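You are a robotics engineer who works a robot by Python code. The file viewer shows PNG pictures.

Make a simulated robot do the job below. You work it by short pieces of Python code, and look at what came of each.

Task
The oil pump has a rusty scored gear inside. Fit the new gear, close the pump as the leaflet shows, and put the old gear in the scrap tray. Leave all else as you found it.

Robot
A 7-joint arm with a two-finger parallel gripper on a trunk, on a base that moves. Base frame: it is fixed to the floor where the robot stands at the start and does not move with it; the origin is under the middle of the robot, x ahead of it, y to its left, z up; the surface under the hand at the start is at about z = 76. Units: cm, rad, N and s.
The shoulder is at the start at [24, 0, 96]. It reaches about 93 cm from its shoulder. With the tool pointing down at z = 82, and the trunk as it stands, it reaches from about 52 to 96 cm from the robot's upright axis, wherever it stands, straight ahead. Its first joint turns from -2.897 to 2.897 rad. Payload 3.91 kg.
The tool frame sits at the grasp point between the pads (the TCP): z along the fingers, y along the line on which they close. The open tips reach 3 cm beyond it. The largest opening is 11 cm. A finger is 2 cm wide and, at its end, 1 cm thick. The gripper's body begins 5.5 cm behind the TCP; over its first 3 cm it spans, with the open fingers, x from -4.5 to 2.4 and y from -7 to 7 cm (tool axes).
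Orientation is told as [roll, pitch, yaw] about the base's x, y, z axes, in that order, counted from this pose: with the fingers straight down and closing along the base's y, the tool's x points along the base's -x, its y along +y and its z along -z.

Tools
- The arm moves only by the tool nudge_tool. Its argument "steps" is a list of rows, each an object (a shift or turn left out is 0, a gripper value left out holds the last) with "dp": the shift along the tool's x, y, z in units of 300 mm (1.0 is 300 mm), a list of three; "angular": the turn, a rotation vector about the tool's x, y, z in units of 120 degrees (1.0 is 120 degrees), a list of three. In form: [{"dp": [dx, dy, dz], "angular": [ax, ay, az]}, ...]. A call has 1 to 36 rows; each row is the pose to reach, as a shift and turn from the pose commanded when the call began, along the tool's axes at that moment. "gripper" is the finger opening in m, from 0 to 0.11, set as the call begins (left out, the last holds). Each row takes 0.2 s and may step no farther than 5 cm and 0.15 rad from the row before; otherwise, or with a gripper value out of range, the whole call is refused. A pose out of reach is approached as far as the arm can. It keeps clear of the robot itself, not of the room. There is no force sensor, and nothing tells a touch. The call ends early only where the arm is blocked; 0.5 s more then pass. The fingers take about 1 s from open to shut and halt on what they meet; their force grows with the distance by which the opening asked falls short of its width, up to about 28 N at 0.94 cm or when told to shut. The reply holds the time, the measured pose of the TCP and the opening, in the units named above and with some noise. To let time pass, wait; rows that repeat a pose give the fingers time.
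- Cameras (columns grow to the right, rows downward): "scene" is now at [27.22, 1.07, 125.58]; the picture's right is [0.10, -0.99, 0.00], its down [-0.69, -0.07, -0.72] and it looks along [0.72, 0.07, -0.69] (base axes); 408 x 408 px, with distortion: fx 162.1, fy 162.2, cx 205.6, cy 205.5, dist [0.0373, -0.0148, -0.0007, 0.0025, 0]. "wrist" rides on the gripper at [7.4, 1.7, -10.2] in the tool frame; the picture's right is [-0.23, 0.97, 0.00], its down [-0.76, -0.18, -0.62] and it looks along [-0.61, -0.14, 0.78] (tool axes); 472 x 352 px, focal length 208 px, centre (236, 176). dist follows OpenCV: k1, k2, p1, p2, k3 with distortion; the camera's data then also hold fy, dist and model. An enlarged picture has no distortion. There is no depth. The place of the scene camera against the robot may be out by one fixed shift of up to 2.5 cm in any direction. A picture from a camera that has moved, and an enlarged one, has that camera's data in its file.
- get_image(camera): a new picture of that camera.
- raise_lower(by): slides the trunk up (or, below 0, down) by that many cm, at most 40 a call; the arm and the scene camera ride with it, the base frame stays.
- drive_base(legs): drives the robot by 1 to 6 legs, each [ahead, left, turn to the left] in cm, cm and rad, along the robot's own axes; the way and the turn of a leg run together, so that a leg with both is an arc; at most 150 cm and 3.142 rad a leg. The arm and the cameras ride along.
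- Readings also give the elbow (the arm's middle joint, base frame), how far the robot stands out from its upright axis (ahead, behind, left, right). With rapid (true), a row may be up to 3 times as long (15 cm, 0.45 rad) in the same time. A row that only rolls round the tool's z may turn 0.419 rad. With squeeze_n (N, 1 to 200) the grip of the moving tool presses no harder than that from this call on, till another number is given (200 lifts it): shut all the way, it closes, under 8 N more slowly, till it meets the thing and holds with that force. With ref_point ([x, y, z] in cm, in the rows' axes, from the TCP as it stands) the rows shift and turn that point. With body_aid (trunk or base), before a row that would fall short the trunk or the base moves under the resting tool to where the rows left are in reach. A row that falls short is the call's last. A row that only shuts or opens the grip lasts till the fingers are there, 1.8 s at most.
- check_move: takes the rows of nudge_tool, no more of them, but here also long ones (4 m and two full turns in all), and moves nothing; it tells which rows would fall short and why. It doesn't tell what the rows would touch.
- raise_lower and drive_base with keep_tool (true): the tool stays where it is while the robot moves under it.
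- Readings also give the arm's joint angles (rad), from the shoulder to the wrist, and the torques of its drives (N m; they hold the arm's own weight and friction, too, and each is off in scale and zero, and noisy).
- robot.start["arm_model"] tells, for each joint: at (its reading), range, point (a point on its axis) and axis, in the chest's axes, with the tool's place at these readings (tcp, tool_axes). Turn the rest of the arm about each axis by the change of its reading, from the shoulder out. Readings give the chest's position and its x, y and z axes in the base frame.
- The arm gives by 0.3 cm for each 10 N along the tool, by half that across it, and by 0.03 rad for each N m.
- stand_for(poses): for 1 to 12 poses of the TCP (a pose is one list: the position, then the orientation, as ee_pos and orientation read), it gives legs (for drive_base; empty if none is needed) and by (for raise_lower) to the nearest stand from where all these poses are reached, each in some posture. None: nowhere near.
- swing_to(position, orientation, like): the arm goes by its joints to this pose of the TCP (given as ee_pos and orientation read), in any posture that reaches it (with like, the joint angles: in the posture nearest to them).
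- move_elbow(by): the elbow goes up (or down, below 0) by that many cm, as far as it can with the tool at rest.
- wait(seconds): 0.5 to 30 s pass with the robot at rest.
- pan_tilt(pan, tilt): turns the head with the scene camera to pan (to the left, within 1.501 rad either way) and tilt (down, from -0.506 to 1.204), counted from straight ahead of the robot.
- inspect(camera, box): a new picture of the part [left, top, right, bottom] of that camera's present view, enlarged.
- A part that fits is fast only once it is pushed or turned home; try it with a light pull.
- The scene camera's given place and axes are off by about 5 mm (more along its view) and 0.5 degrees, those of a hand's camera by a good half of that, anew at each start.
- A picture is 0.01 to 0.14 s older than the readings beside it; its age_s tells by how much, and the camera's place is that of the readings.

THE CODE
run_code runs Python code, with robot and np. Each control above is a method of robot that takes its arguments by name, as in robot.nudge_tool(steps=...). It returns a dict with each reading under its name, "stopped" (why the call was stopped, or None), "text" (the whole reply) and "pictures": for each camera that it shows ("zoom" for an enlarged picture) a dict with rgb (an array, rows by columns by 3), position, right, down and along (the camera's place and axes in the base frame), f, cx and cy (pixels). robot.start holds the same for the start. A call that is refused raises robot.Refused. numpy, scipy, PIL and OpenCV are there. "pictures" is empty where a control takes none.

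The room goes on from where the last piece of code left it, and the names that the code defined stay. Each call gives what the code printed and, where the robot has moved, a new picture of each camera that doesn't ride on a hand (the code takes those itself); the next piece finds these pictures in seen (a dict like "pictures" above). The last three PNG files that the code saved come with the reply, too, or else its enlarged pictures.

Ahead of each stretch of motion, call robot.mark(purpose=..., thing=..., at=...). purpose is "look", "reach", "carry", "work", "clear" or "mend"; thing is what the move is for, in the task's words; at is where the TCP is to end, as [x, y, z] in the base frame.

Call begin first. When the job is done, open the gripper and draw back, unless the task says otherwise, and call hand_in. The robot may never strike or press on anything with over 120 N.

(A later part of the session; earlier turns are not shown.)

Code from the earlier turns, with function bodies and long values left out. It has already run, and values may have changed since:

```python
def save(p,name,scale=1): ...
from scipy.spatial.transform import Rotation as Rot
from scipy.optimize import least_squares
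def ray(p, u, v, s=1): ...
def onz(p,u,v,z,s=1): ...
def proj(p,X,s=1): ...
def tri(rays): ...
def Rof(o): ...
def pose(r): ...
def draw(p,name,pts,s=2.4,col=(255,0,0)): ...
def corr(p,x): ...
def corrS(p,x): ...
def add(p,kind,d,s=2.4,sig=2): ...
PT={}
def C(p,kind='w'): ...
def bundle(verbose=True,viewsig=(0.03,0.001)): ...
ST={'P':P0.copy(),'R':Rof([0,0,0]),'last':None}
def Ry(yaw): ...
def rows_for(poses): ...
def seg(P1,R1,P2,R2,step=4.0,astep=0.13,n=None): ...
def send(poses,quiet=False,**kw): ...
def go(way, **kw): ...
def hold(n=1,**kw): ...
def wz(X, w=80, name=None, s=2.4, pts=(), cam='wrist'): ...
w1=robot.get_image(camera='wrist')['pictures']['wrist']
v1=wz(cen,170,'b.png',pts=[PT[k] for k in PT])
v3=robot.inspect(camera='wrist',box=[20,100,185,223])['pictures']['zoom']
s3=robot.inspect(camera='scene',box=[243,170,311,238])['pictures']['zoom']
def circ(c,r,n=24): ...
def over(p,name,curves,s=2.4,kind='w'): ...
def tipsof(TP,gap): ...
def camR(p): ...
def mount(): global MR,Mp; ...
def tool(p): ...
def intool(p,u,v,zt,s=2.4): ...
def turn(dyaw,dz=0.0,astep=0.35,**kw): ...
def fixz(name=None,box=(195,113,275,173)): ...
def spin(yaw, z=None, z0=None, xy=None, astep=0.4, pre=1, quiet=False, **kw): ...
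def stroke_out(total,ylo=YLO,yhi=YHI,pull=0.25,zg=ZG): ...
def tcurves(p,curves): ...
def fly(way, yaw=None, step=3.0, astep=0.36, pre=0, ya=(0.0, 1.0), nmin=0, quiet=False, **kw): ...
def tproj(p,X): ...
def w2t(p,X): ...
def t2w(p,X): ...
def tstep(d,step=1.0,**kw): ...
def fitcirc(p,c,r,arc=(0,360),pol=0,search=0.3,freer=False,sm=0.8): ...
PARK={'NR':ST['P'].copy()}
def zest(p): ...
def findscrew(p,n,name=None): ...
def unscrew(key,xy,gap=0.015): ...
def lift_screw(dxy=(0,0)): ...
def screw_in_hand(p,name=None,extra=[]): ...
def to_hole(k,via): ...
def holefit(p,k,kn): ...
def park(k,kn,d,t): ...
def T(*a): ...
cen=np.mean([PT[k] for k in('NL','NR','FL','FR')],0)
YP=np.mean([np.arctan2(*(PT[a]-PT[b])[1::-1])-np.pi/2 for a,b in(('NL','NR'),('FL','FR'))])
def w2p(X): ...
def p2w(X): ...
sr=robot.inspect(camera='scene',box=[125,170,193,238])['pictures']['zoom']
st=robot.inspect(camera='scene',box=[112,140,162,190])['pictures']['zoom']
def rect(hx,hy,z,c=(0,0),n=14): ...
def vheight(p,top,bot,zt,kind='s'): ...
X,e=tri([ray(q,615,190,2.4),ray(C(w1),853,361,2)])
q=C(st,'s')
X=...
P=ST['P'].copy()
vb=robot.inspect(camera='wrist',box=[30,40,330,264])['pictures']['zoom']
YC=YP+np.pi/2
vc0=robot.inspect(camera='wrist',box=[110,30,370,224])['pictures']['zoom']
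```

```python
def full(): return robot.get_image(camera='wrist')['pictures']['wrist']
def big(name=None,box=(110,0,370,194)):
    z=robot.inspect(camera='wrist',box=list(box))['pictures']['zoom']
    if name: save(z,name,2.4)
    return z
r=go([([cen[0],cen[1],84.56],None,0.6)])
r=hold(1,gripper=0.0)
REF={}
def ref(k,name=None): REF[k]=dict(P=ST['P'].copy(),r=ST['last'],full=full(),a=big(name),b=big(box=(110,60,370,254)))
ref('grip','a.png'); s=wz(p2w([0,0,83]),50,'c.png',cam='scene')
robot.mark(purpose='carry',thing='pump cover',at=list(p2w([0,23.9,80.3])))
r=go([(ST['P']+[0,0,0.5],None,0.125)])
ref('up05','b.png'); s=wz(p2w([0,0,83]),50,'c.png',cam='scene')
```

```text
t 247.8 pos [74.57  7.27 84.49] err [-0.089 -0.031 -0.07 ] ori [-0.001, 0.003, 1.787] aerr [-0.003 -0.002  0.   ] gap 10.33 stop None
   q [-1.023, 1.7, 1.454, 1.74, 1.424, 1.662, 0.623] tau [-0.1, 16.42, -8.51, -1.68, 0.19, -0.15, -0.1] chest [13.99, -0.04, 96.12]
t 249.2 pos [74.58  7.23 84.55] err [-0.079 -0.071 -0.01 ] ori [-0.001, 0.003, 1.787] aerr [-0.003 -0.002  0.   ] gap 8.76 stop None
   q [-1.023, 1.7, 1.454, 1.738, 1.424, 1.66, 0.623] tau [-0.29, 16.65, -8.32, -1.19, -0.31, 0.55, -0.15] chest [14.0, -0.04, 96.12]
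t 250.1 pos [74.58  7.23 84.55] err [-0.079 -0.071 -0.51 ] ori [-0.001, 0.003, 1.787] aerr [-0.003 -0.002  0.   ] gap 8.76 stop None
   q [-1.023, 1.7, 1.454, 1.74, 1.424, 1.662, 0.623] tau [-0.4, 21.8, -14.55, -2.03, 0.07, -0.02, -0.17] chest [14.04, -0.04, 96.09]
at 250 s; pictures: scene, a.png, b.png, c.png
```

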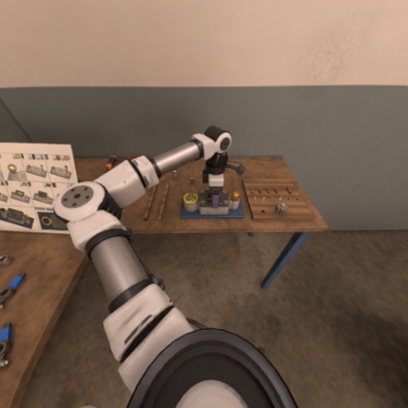

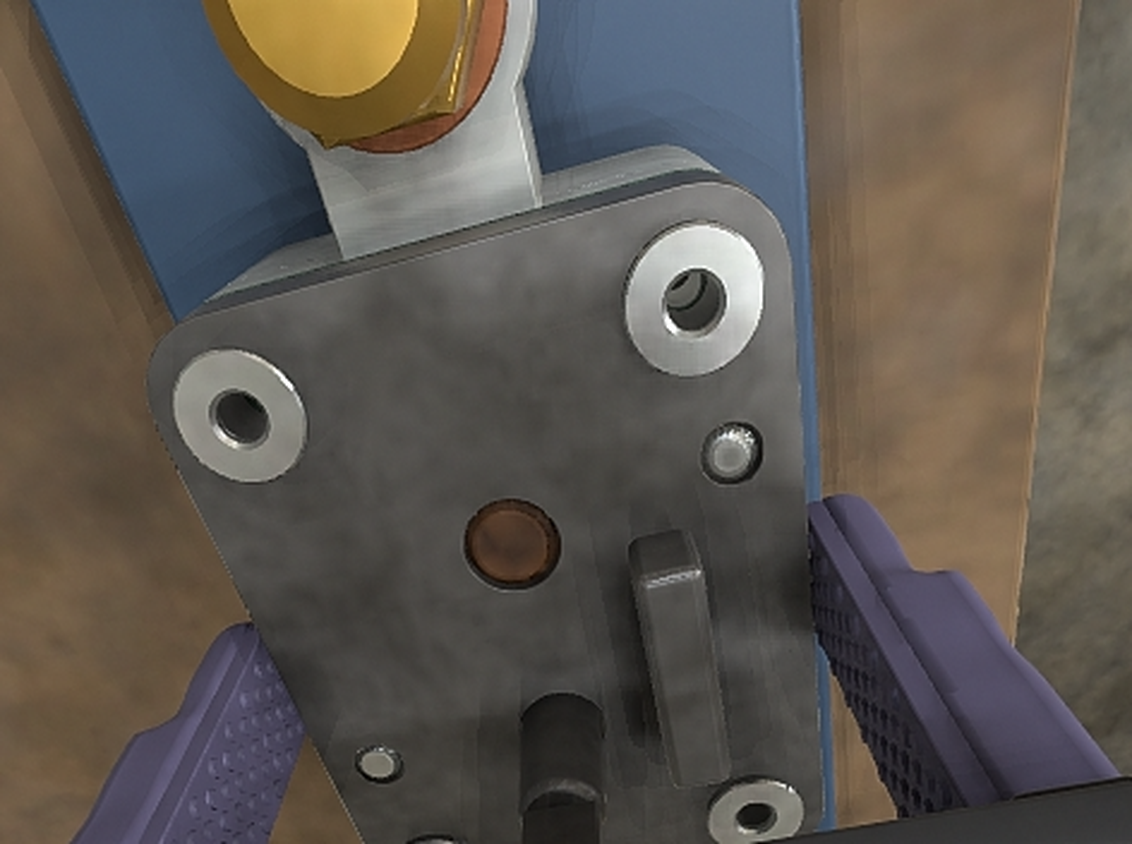

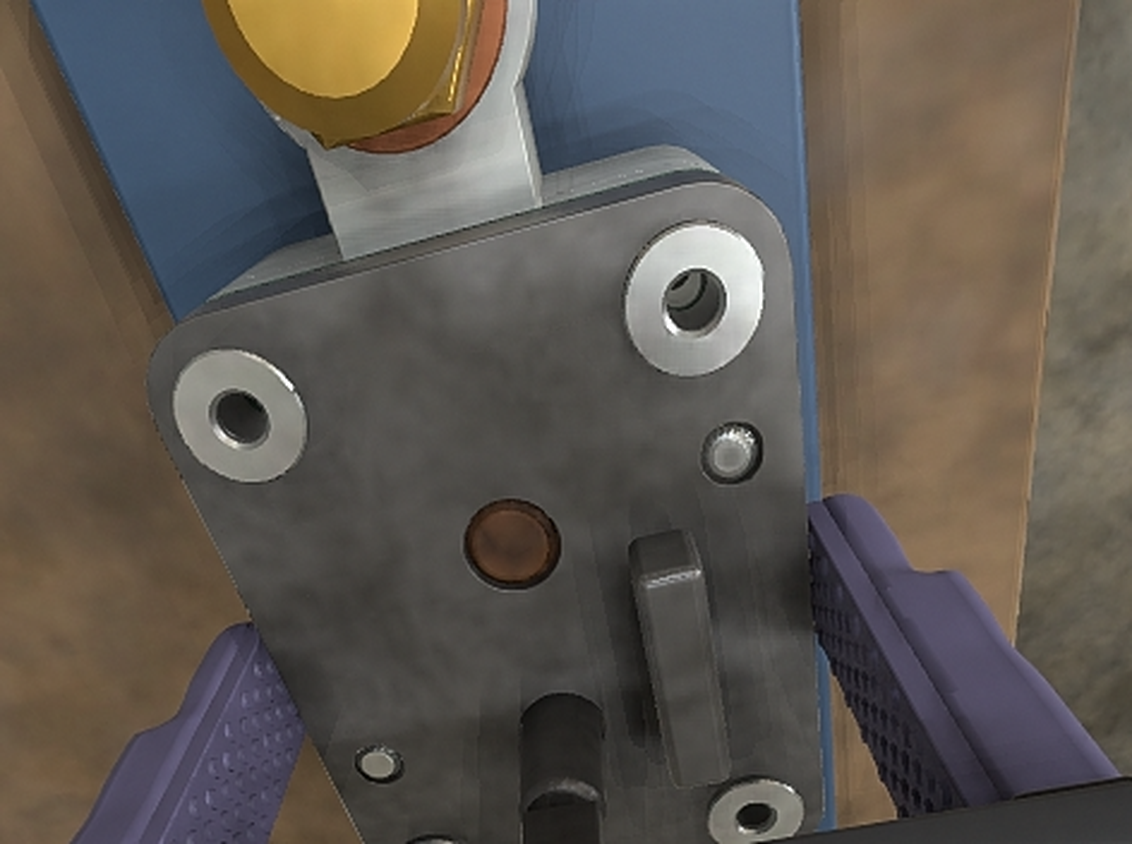

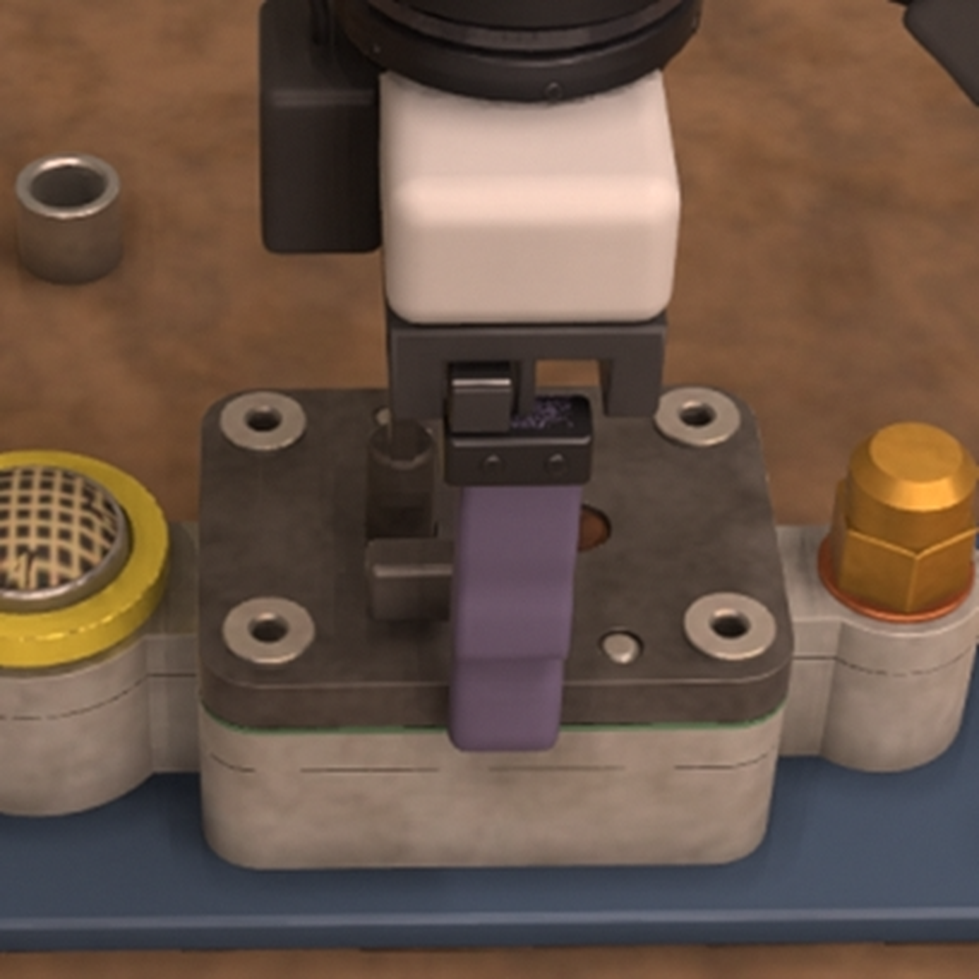

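```python
def washers_in_tool(p,z0,name=None,c0=(0,0),yaw=0.0):
    # washer centres in the tool frame, tool closing across the cover (camera over the right end)
    out={}
    for k,(x,y) in {'NR':(-3.1,-4.5),'FR':(3.1,-4.5),'NL':(-3.1,4.5),'FL':(3.1,4.5)}.items():
        g=np.array([-y+c0[0],-x+c0[1],z0]); c=fitcirc(p,g,0.88,pol=-1,search=0.4); out[k]=c[0]
    if name: over(p,name,tcurves(p,[circ(c,0.88) for c in out.values()]))
    return out
p=REF['grip']['b']
for z0 in (1.9,2.0,2.1):
    o=washers_in_tool(p,z0); print(z0,o,np.linalg.norm(o['NR']-o['FR']),np.linalg.norm(o['NR']-o['NL']))
r=go([(ST['P']+[0,0,0.3],None,0.1)])
ref('up08','b.png')
```

```text
1.9 {'NR': array([4.5  , 3.084, 1.9  ]), 'FR': array([ 4.476, -3.08 ,  1.9  ]), 'NL': array([-4.368,  3.072,  1.9  ]), 'FL': array([-4.456, -3.08 ,  1.9  ])} 6.164046722730125 8.86800811907612
2.0 {'NR': array([4.472, 3.096, 2.   ]), 'FR': array([ 4.456, -3.12 ,  2.   ]), 'NL': array([-4.452,  3.084,  2.   ]), 'FL': array([-4.536, -3.108,  2.   ])} 6.216020591986484 8.924008068127236
2.1 {'NR': array([4.44, 3.1 , 2.1 ]), 'FR': array([ 4.436, -3.156,  2.1  ]), 'NL': array([-4.544,  3.092,  2.1  ]), 'FL': array([-4.632, -3.148,  2.1  ])} 6.256001278772247 8.984003561887095
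t 251.2 pos [74.8   7.28 85.24] err [ 0.141 -0.021 -0.12 ] ori [0.001, 0.003, 1.787] aerr [-0.003  0.     0.   ] gap 8.76 stop None
   q [-1.019, 1.71, 1.442, 1.73, 1.41, 1.672, 0.627] tau [0.51, 19.15, -12.49, -2.72, 0.25, -0.34, -0.06] chest [14.04, -0.04, 96.11]
at 251 s; pictures: scene, b.png
```

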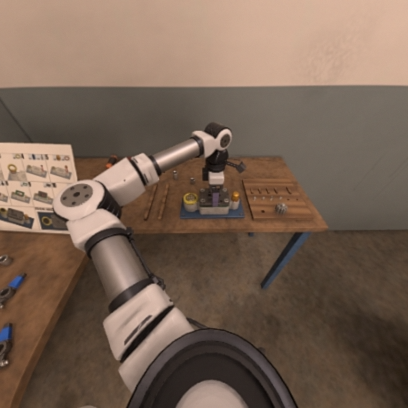

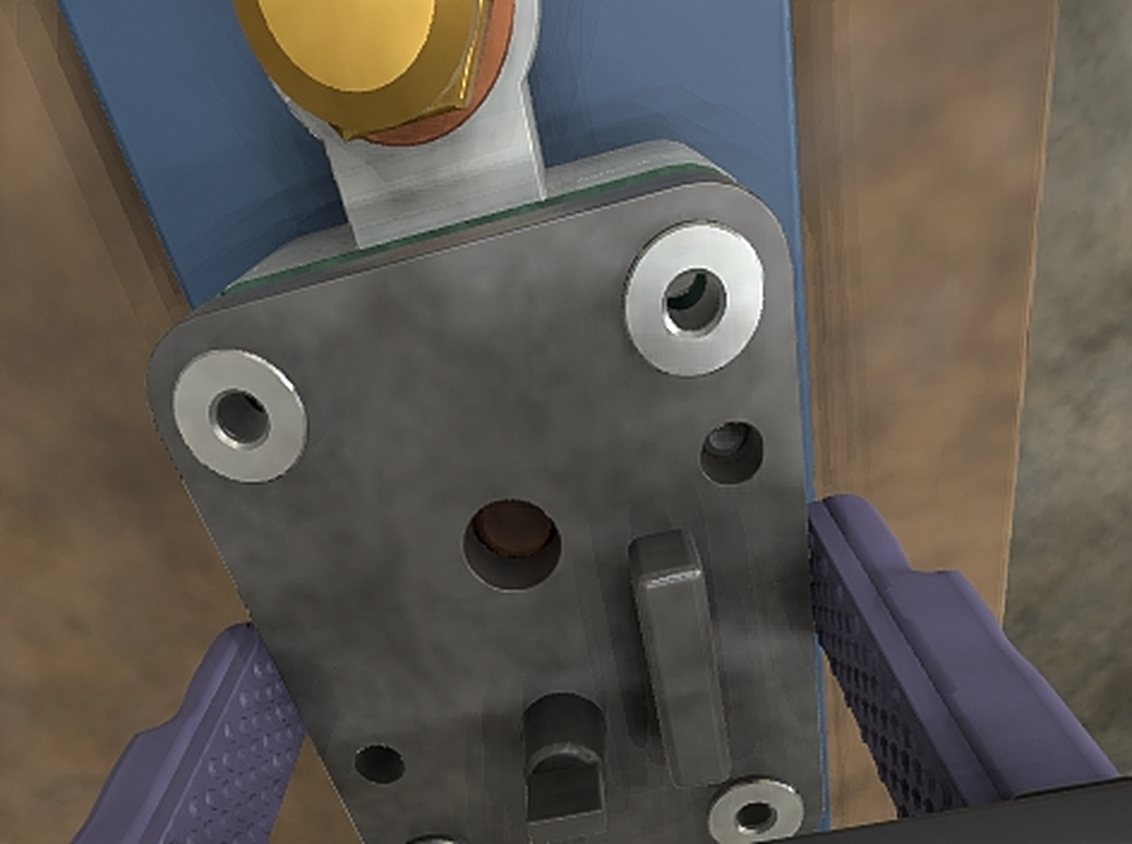

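```python
r=go([([ST['P'][0],ST['P'][1],86.3],None,0.35)])
ref('up17','a.png')
r=go([([ST['P'][0],ST['P'][1],89.9],None,0.7)])
ref('up53','b.png'); s=wz(p2w([0,0,84]),55,'c.png',cam='scene')
```

```text
t 252.2 pos [74.67  7.26 86.3 ] err [ 0.011 -0.041  0.   ] ori [-0.001, 0.003, 1.787] aerr [-0.003 -0.002  0.   ] gap 8.76 stop None
   q [-1.019, 1.724, 1.428, 1.724, 1.398, 1.682, 0.628] tau [0.44, 19.46, -12.72, -2.31, 0.17, -0.11, 0.02] chest [14.03, -0.04, 96.11]
t 253.8 pos [74.63  7.15 89.64] err [-0.029 -0.151 -0.26 ] ori [-0.001, 0.003, 1.787] aerr [-0.003 -0.002  0.   ] gap 8.76 stop None
   q [-1.011, 1.768, 1.382, 1.691, 1.349, 1.728, 0.637] tau [0.51, 20.2, -12.39, -2.2, 0.05, -0.1, -0.17] chest [14.03, -0.03, 96.11]
at 254 s; pictures: scene, a.png, b.png, c.png
```

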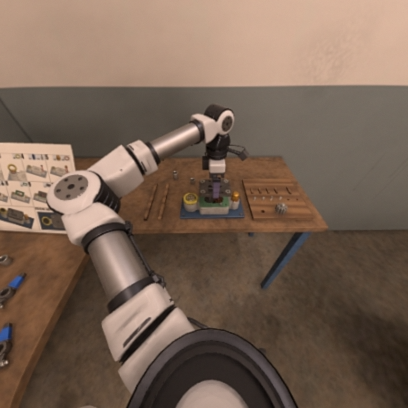

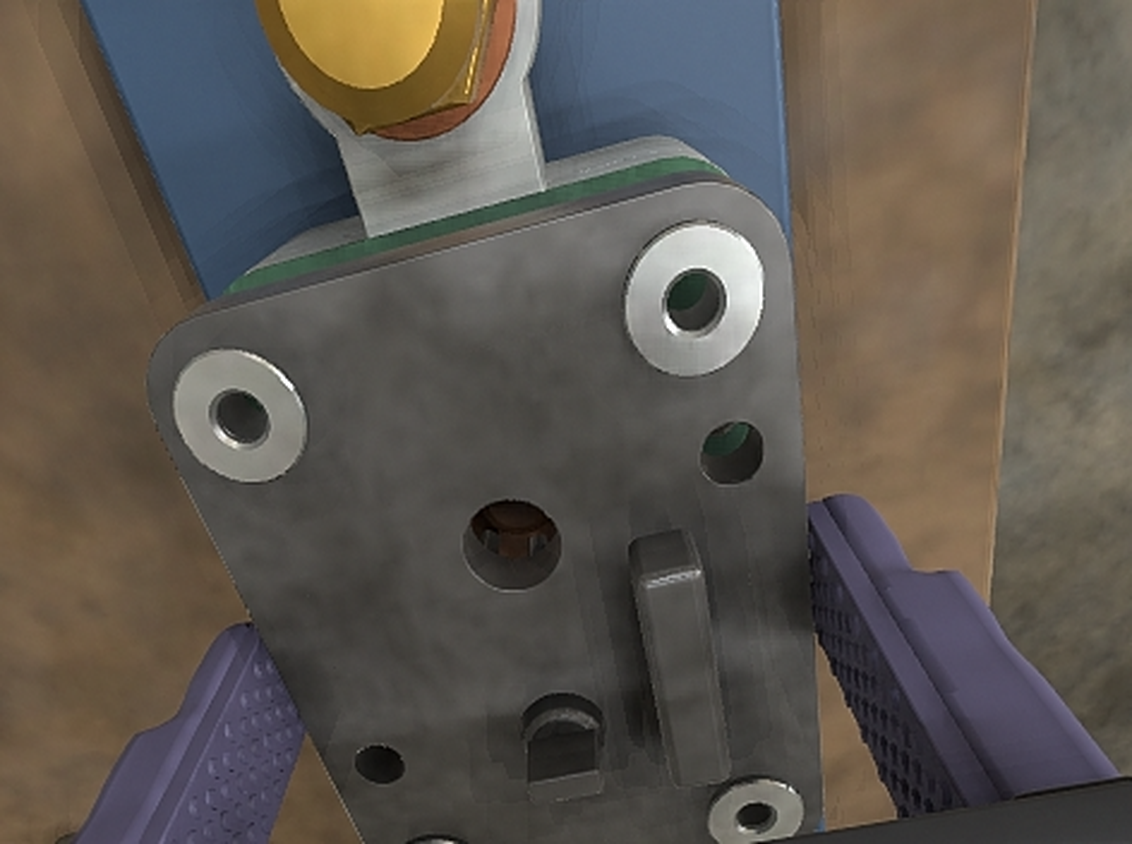

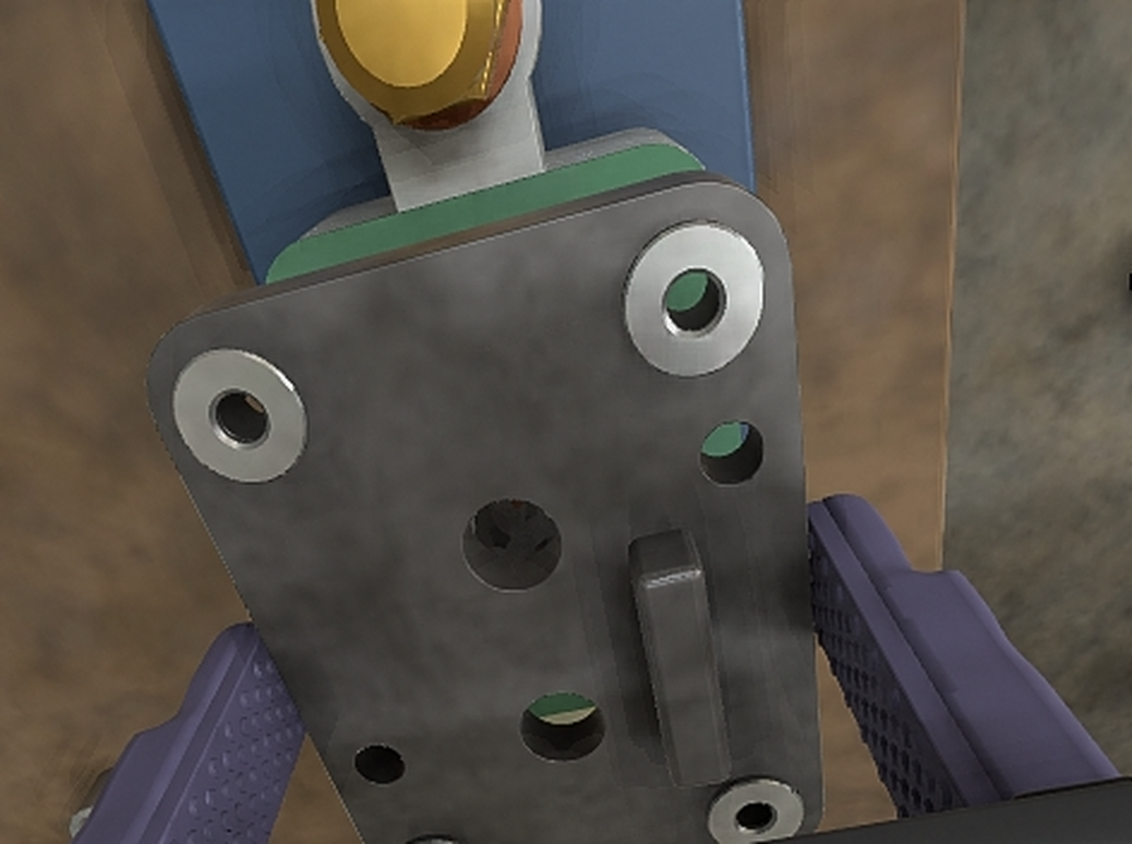

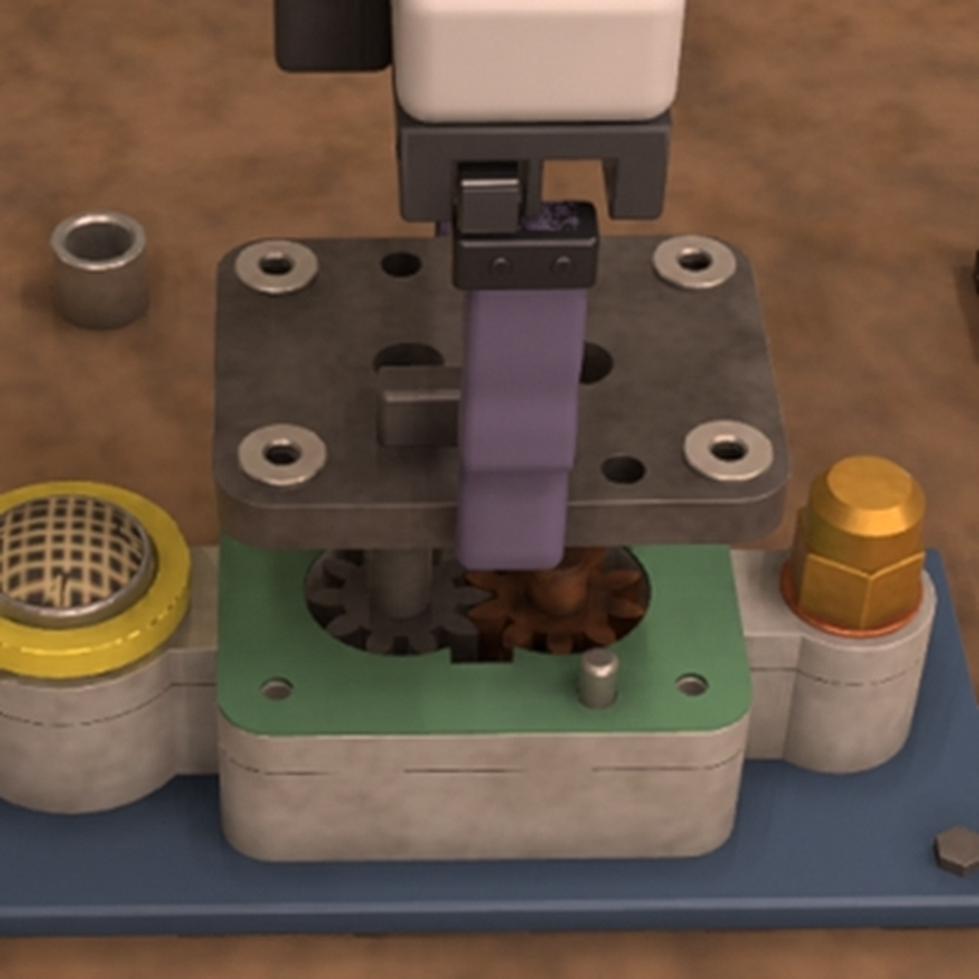

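```python
CP=p2w([0,23.9,0])
r=fly([p2w([0,1.5,90.9]),p2w([0,12,90.6]),p2w([0,21,88]),p2w([0,23.7,84]),p2w([0,23.9,81.1])],step=2.2)
ref('rail_above','a.png'); s=wz(p2w([0,23.9,78]),50,'c.png',cam='scene')
sp=wz(p2w([0,0,81.3]),40,'b.png',cam='scene')
```

```text
t 258.0 pos [69.63 30.59 81.1 ] err [ 0.095 -0.055 -0.   ] ori [-0.001, 0.003, 1.787] aerr [-0.003 -0.002  0.   ] gap 8.76 stop None
   q [-1.398, 1.663, 1.515, 1.606, 1.477, 1.62, 1.141] tau [0.62, 21.75, -12.66, -2.04, 0.1, -0.05, -0.05] chest [14.04, 0.12, 95.77]
at 258 s; pictures: scene, a.png, c.png, b.png
```

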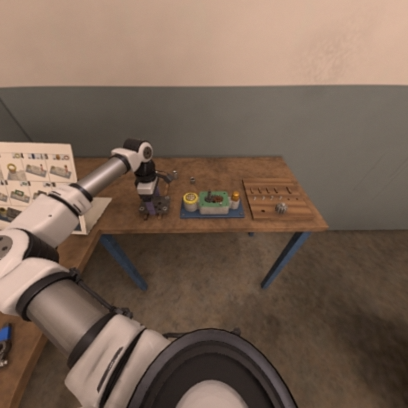

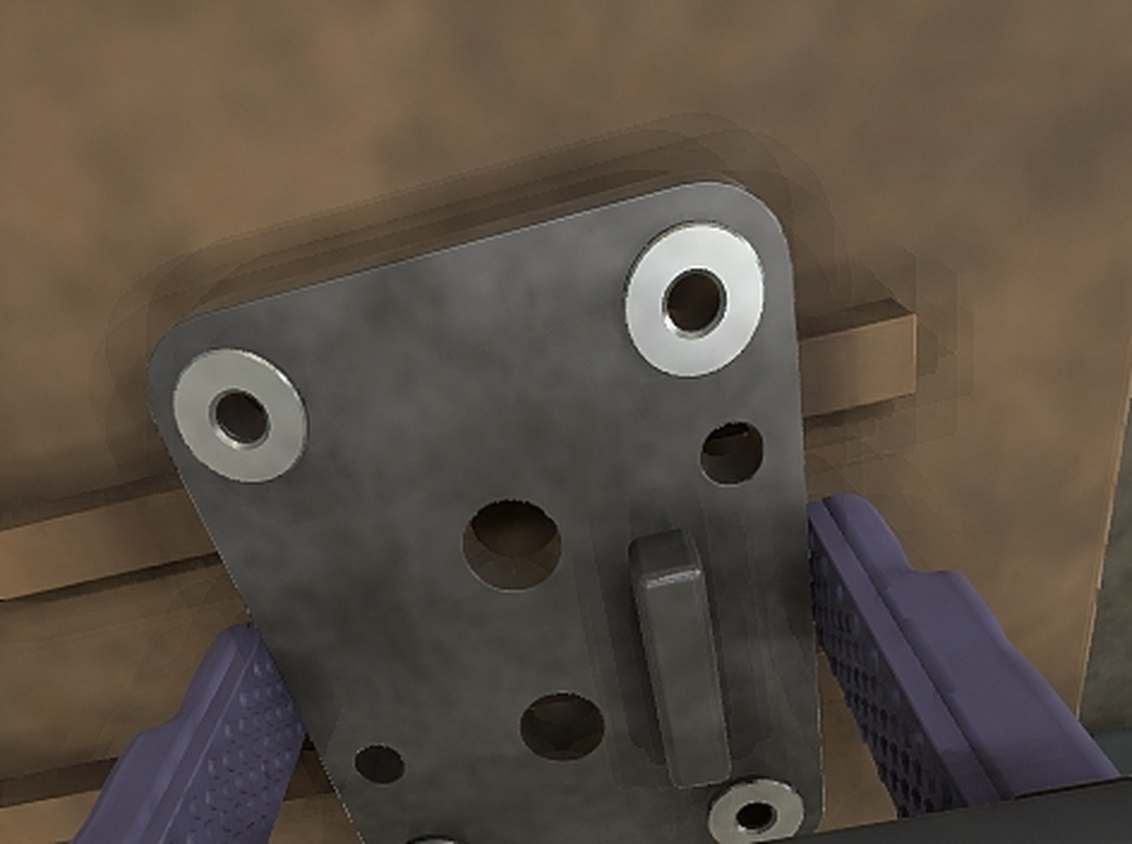

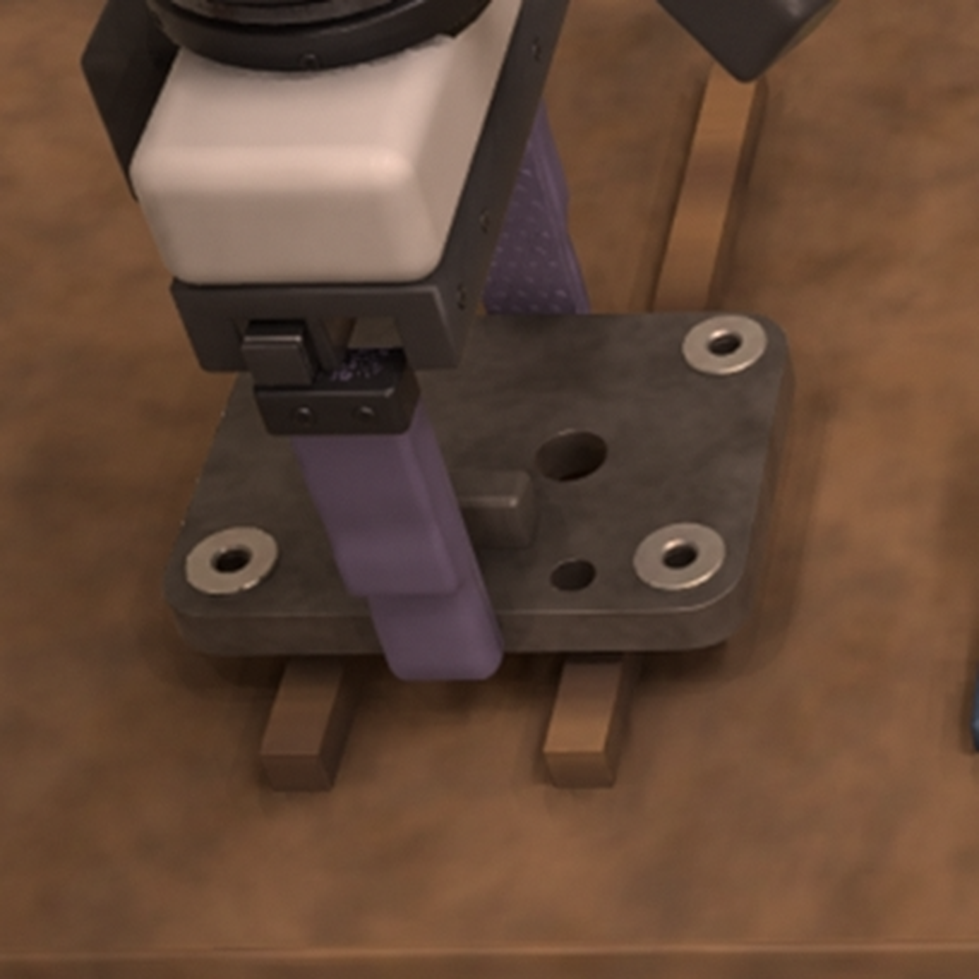

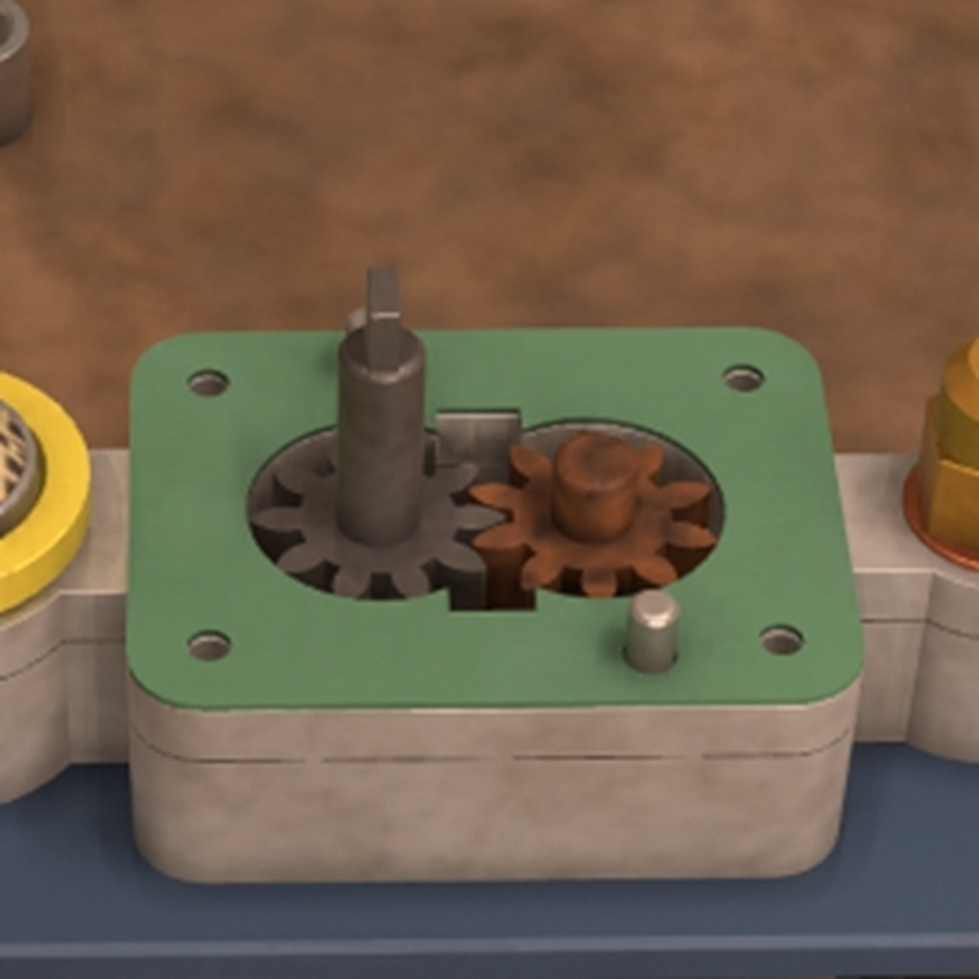

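```python
p=REF['rail_above']['a']
a=T((p,'w',916,315),(s,'s',605,752)); b=T((p,'w',914,393),(s,'s',545,753)); print(a,b,tool(p)[0])
zr=(a[0][2]+b[0][2])/2; zt=max(zr+3.19-0.12,80.05); print(zr,zt)
r=go([([ST['P'][0],ST['P'][1],zt],None,0.2)])
ref('rail_down','a.png'); s=wz(p2w([0,23.9,78]),50,'c.png',cam='scene')
```

```text
(array([63.78, 25.95, 77.23]), array([0.08, 0.08])) (array([63.53, 27.08, 77.22]), array([0.06, 0.06])) [69.33  30.485 81.135]
77.225 80.29499999999999
t 259.2 pos [69.72 30.51 80.5 ] err [ 0.185 -0.135  0.205] ori [-0.001, 0.003, 1.787] aerr [-0.003 -0.002  0.   ] gap 8.76 stop None
   q [-1.398, 1.655, 1.524, 1.607, 1.484, 1.613, 1.141] tau [0.49, 18.83, -9.07, -1.71, 0.02, 0.25, -0.18] chest [14.0, 0.1, 95.79]
at 259 s; pictures: scene, a.png, c.png
```

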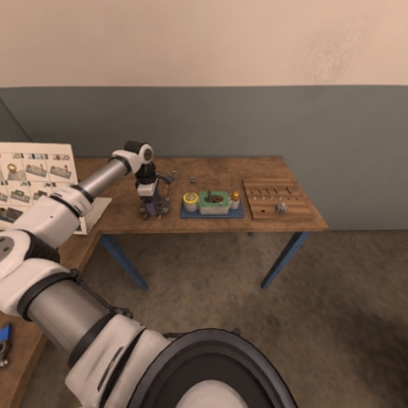

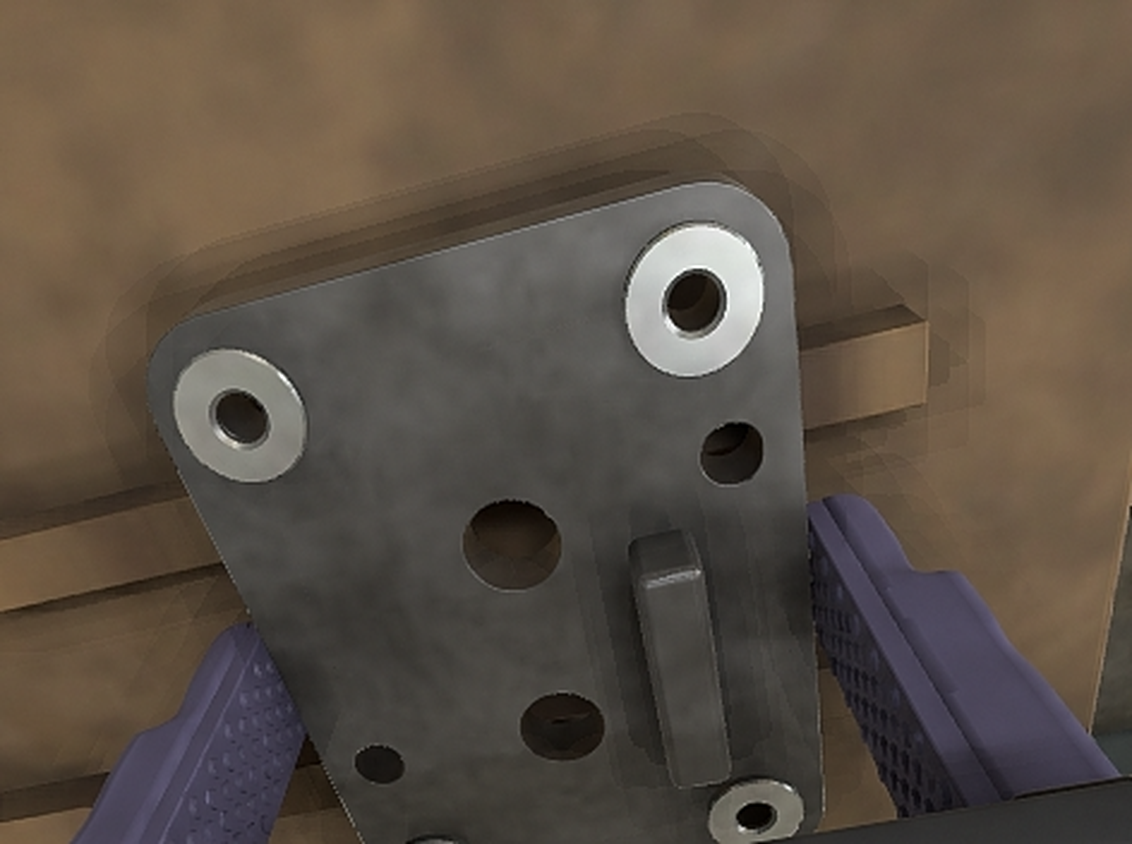

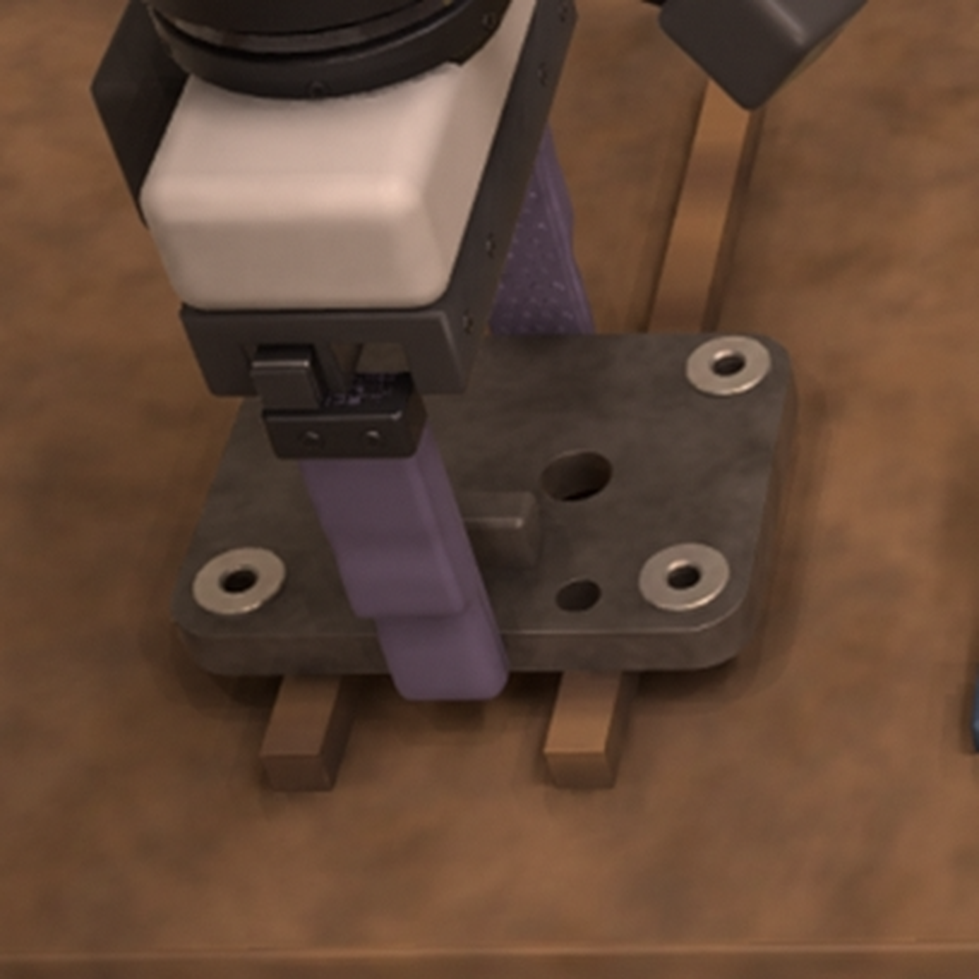

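```python
COVER_P=ST['P'].copy()
robot.mark(purpose='clear',thing='pump cover',at=list(COVER_P+[0,0,4]))
r=fly([COVER_P+[0,0,3.6]],pre=1,nmin=3,gripper=0.102,quiet=True)
ref('rail_left','b.png')
G=p2w([0,-1.75,82.25])
robot.mark(purpose='reach',thing='rusty gear',at=[G[0],G[1],84.45])
r=fly([p2w([0,21,87.5]),p2w([0,10,90.8]),p2w([0,0,90.8]),p2w([0,-1.75,89]),p2w([0,-1.75,86.3])],YP,ya=(0.05,0.8),gripper=0.022)
vg=robot.inspect(camera='wrist',box=[170,70,330,190])['pictures']['zoom']
g=w2t(vg,G); g[2]=zest(vg)-G[2]; c=fitcirc(vg,g,0.55,freer=True,search=0.3); print(g,c)
over(vg,'a.png',tcurves(vg,[circ(c[0],c[1]),circ(c[0]+[0,0,1.1],2.1,60),circ(c[0]+[0,3.52,1.1],2.1,60)]))
```

```text
t 264.2 pos [74.98  5.47 86.06] err [-0.055 -0.121 -0.24 ] ori [0.003, 0.0, 0.215] aerr [ 0.003  0.001 -0.001] gap 2.19 stop None
   q [-0.981, 1.74, 1.443, 1.717, 1.384, 1.672, 2.169] tau [0.22, 16.2, -9.03, -2.13, 0.22, -0.23, -0.18] chest [14.01, 0.11, 95.78]
[-0.081  0.119  3.92 ] (array([-0.009,  0.235,  3.92 ]), np.float64(0.61), np.float64(0.218))
at 264 s; pictures: scene, b.png, a.png
```

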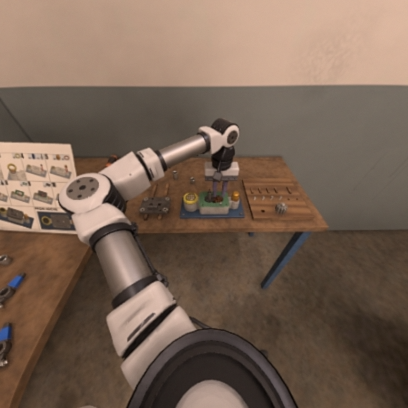

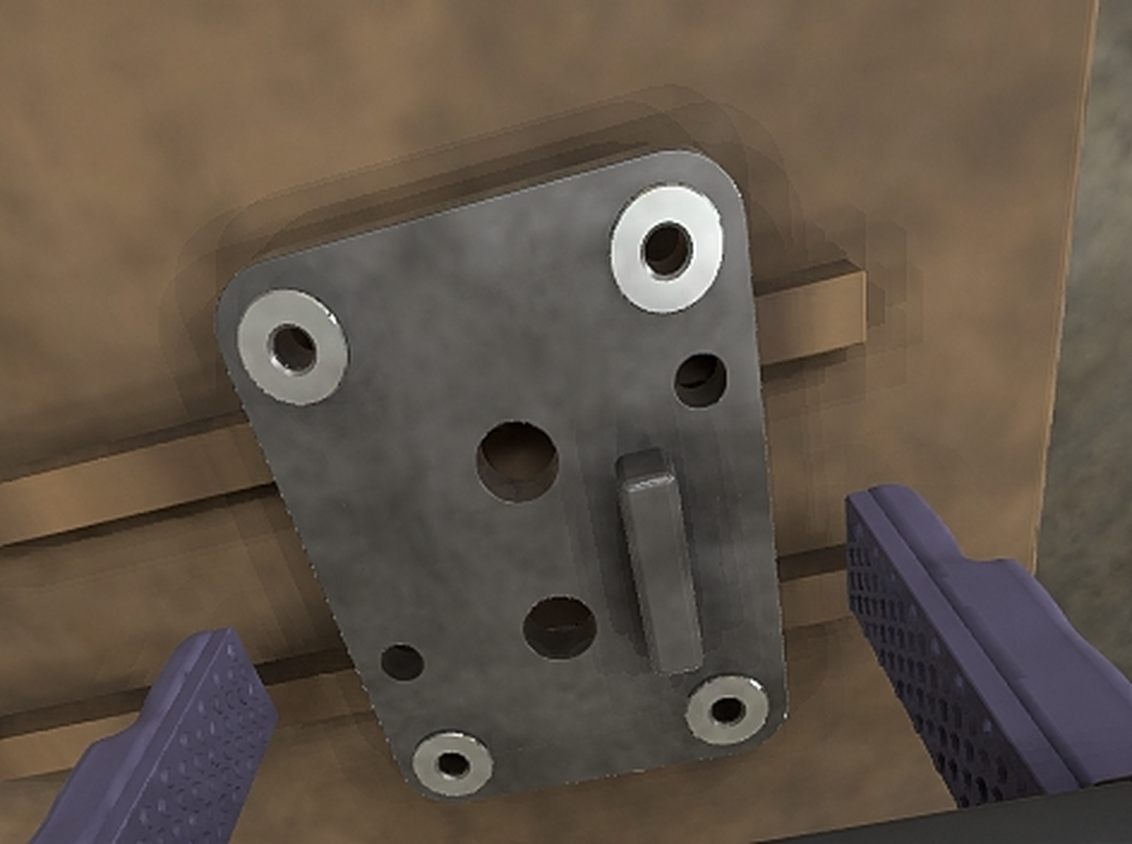

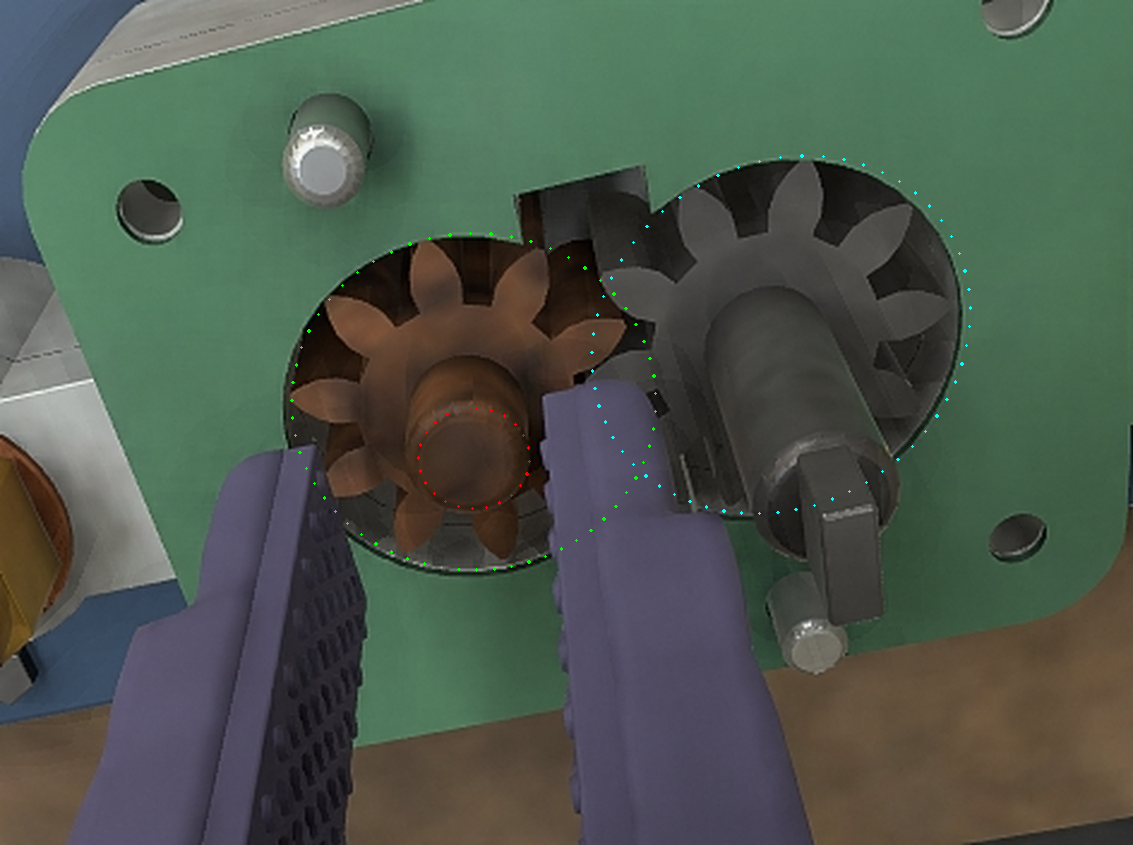

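```python
def pnp(p,items,s=2.4,sig=1.5,psig=(0.1,0.003)):
    # items: (world point,(u,v)); returns a copy of the picture whose raw pose is refined
    def mk(x):
        P,R=tool(p); Rn=Rot.from_rotvec(x[3:]).as_matrix()@R; Pn=P+x[:3]; q=dict(p)
        q['position']=Pn+Rn@Mp; q['right'],q['down'],q['along']=(Rn@MR).T; return q
    def res(x):
        q=C(mk(x)); return np.concatenate([(proj(q,X,s)-uv)/sig for X,uv in items]+[x[:3]/psig[0],x[3:]/psig[1]])
    sol=least_squares(res,np.zeros(6)); print('pnp shift',sol.x,'res',np.round(sol.fun[:-6]*sig,1)); return mk(sol.x)
vg2=pnp(vg,[(p2w([-3.1,-4.5,81.36]),(150,210)),(p2w([3.1,4.5,81.36]),(1018,537)),(PT['dowN'],(322,169)),(PT['dowF'],(815,650)),(p2w([-3.1,4.5,81.36]),(1015,5))])
print(tool(vg2)[0],ST['P'])
def gearfit(p,uvs,z,s=2.4,frame=w2p):
    X=np.array([frame(onz(C(p),u,v,z,s)) for u,v in uvs])[:,:2]
    def res(x):
        d=X-x[:2]; a=np.arctan2(d[:,1],d[:,0]); e=(a-x[3]+np.pi/10)%(np.pi/5)-np.pi/10
        return np.r_[np.linalg.norm(d,axis=1)-x[2],e*x[2]]
    c=least_squares(lambda x:np.linalg.norm(X-x[:2],axis=1)-x[2],np.r_[X.mean(0),2]).x
    a0=np.angle(np.exp(10j*np.arctan2(*(X-c[:2]).T[::-1])).sum())/10
    sol=least_squares(res,np.r_[c,a0]); return sol.x[:3],np.degrees(sol.x[3])%36,np.abs(sol.fun).max()
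old=[(425,241),(545,250),(625,322),(328,298),(291,402),(334,494),(410,557),(504,559)]
drv=[(806,159),(688,188),(602,278),(911,205),(947,303)]
for z in (81.0,81.1,81.2): print(z,gearfit(vg2,old,z),gearfit(vg2,drv,z))
new=[(88,226),(154,208),(243,236),(322,301),(353,364),(332,409),(273,423),(73,279)]
for z in (80.3,80.5,80.7): print('new',z,gearfit(v3,new,z), w2p(PT['gear']))
print(w2t(vg2,G))
```

```text
pnp shift [-0.005 -0.006  0.262 -0.001  0.002 -0.   ] res [-2.2  4.9 -0.1  5.   1.5 -1.7 -2.7 -6.   2.8 -1.7]
[74.982  5.45  86.411] [75.035  5.591 86.3  ]
81.0 (array([ 0.052, -1.711,  2.088]), np.float64(0.6945055815059098), np.float64(0.08504535905967403)) (array([0.003, 1.785, 2.066]), np.float64(18.3826805103545), np.float64(0.026884097703598453))
81.1 (array([ 0.005, -1.701,  2.075]), np.float64(0.6945055838669102), np.float64(0.08451561949255137)) (array([-0.043,  1.774,  2.054]), np.float64(18.382680509454925), np.float64(0.026716639190980995))
81.2 (array([-0.041, -1.69 ,  2.062]), np.float64(0.6945055810690505), np.float64(0.08398588057134049)) (array([-0.09 ,  1.763,  2.041]), np.float64(18.382680496443104), np.float64(0.026549179820255286))
new 80.3 (array([ -3.469, -26.161,   2.071]), np.float64(17.76873177111146), np.float64(0.06034989325196089)) [ -3.594 -26.103  81.63 ]
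new 80.5 (array([ -3.536, -25.933,   2.052]), np.float64(17.768731770800173), np.float64(0.059771201710454976)) [ -3.594 -26.103  81.63 ]
new 80.7 (array([ -3.604, -25.706,   2.032]), np.float64(17.76873176979312), np.float64(0.05919251024684326)) [ -3.594 -26.103  81.63 ]
[-0.096  0.126  4.161]
at 264 s; pictures: none, as the robot has not moved
```

```python
P=ST['P']+ST['R']@np.array([-0.06,0.12,0]); P[2]=84.45
r=go([(P,None,0.6)])
r=hold(1,gripper=0.0)
GB=(170,70,330,190)
REFG={}
def refg(k,name=None): REFG[k]=dict(P=ST['P'].copy(),r=ST['last'],a=big(name,GB),full=full())
refg('grip','a.png')
robot.mark(purpose='carry',thing='rusty gear',at=[PT['hg'][0],PT['hg'][1],83.5])
r=go([(P+[0,0,0.9],None,0.18)])
refg('up09','b.png'); s=wz(p2w([0,0,82]),40,'c.png',cam='scene')
```

```text
t 265.3 pos [74.97  5.6  84.26] err [-0.097 -0.121 -0.19 ] ori [0.003, 0.0, 0.216] aerr [ 0.003  0.001 -0.   ] gap 2.19 stop None
   q [-0.986, 1.717, 1.47, 1.731, 1.412, 1.648, 2.166] tau [-0.6, 16.7, -8.56, -1.53, 0.14, -0.19, 0.0] chest [14.0, 0.1, 95.78]
t 266.1 pos [74.99  5.65 84.38] err [-0.077 -0.071 -0.07 ] ori [0.003, -0.002, 0.216] aerr [ 0.003 -0.001 -0.   ] gap 1.36 stop None
   q [-0.986, 1.719, 1.468, 1.731, 1.41, 1.648, 2.168] tau [0.08, 16.48, -9.14, -1.63, 0.07, -0.23, -0.07] chest [14.0, 0.1, 95.78]
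t 267.6 pos [75.11  5.61 85.23] err [ 0.043 -0.111 -0.12 ] ori [0.003, 0.0, 0.216] aerr [ 0.003  0.001 -0.   ] gap 1.31 stop None
   q [-0.983, 1.728, 1.457, 1.721, 1.398, 1.658, 2.171] tau [0.55, 17.65, -10.3, -2.3, 0.14, -0.12, -0.03] chest [14.01, 0.1, 95.78]
at 268 s; pictures: scene, a.png, b.png, c.png
```

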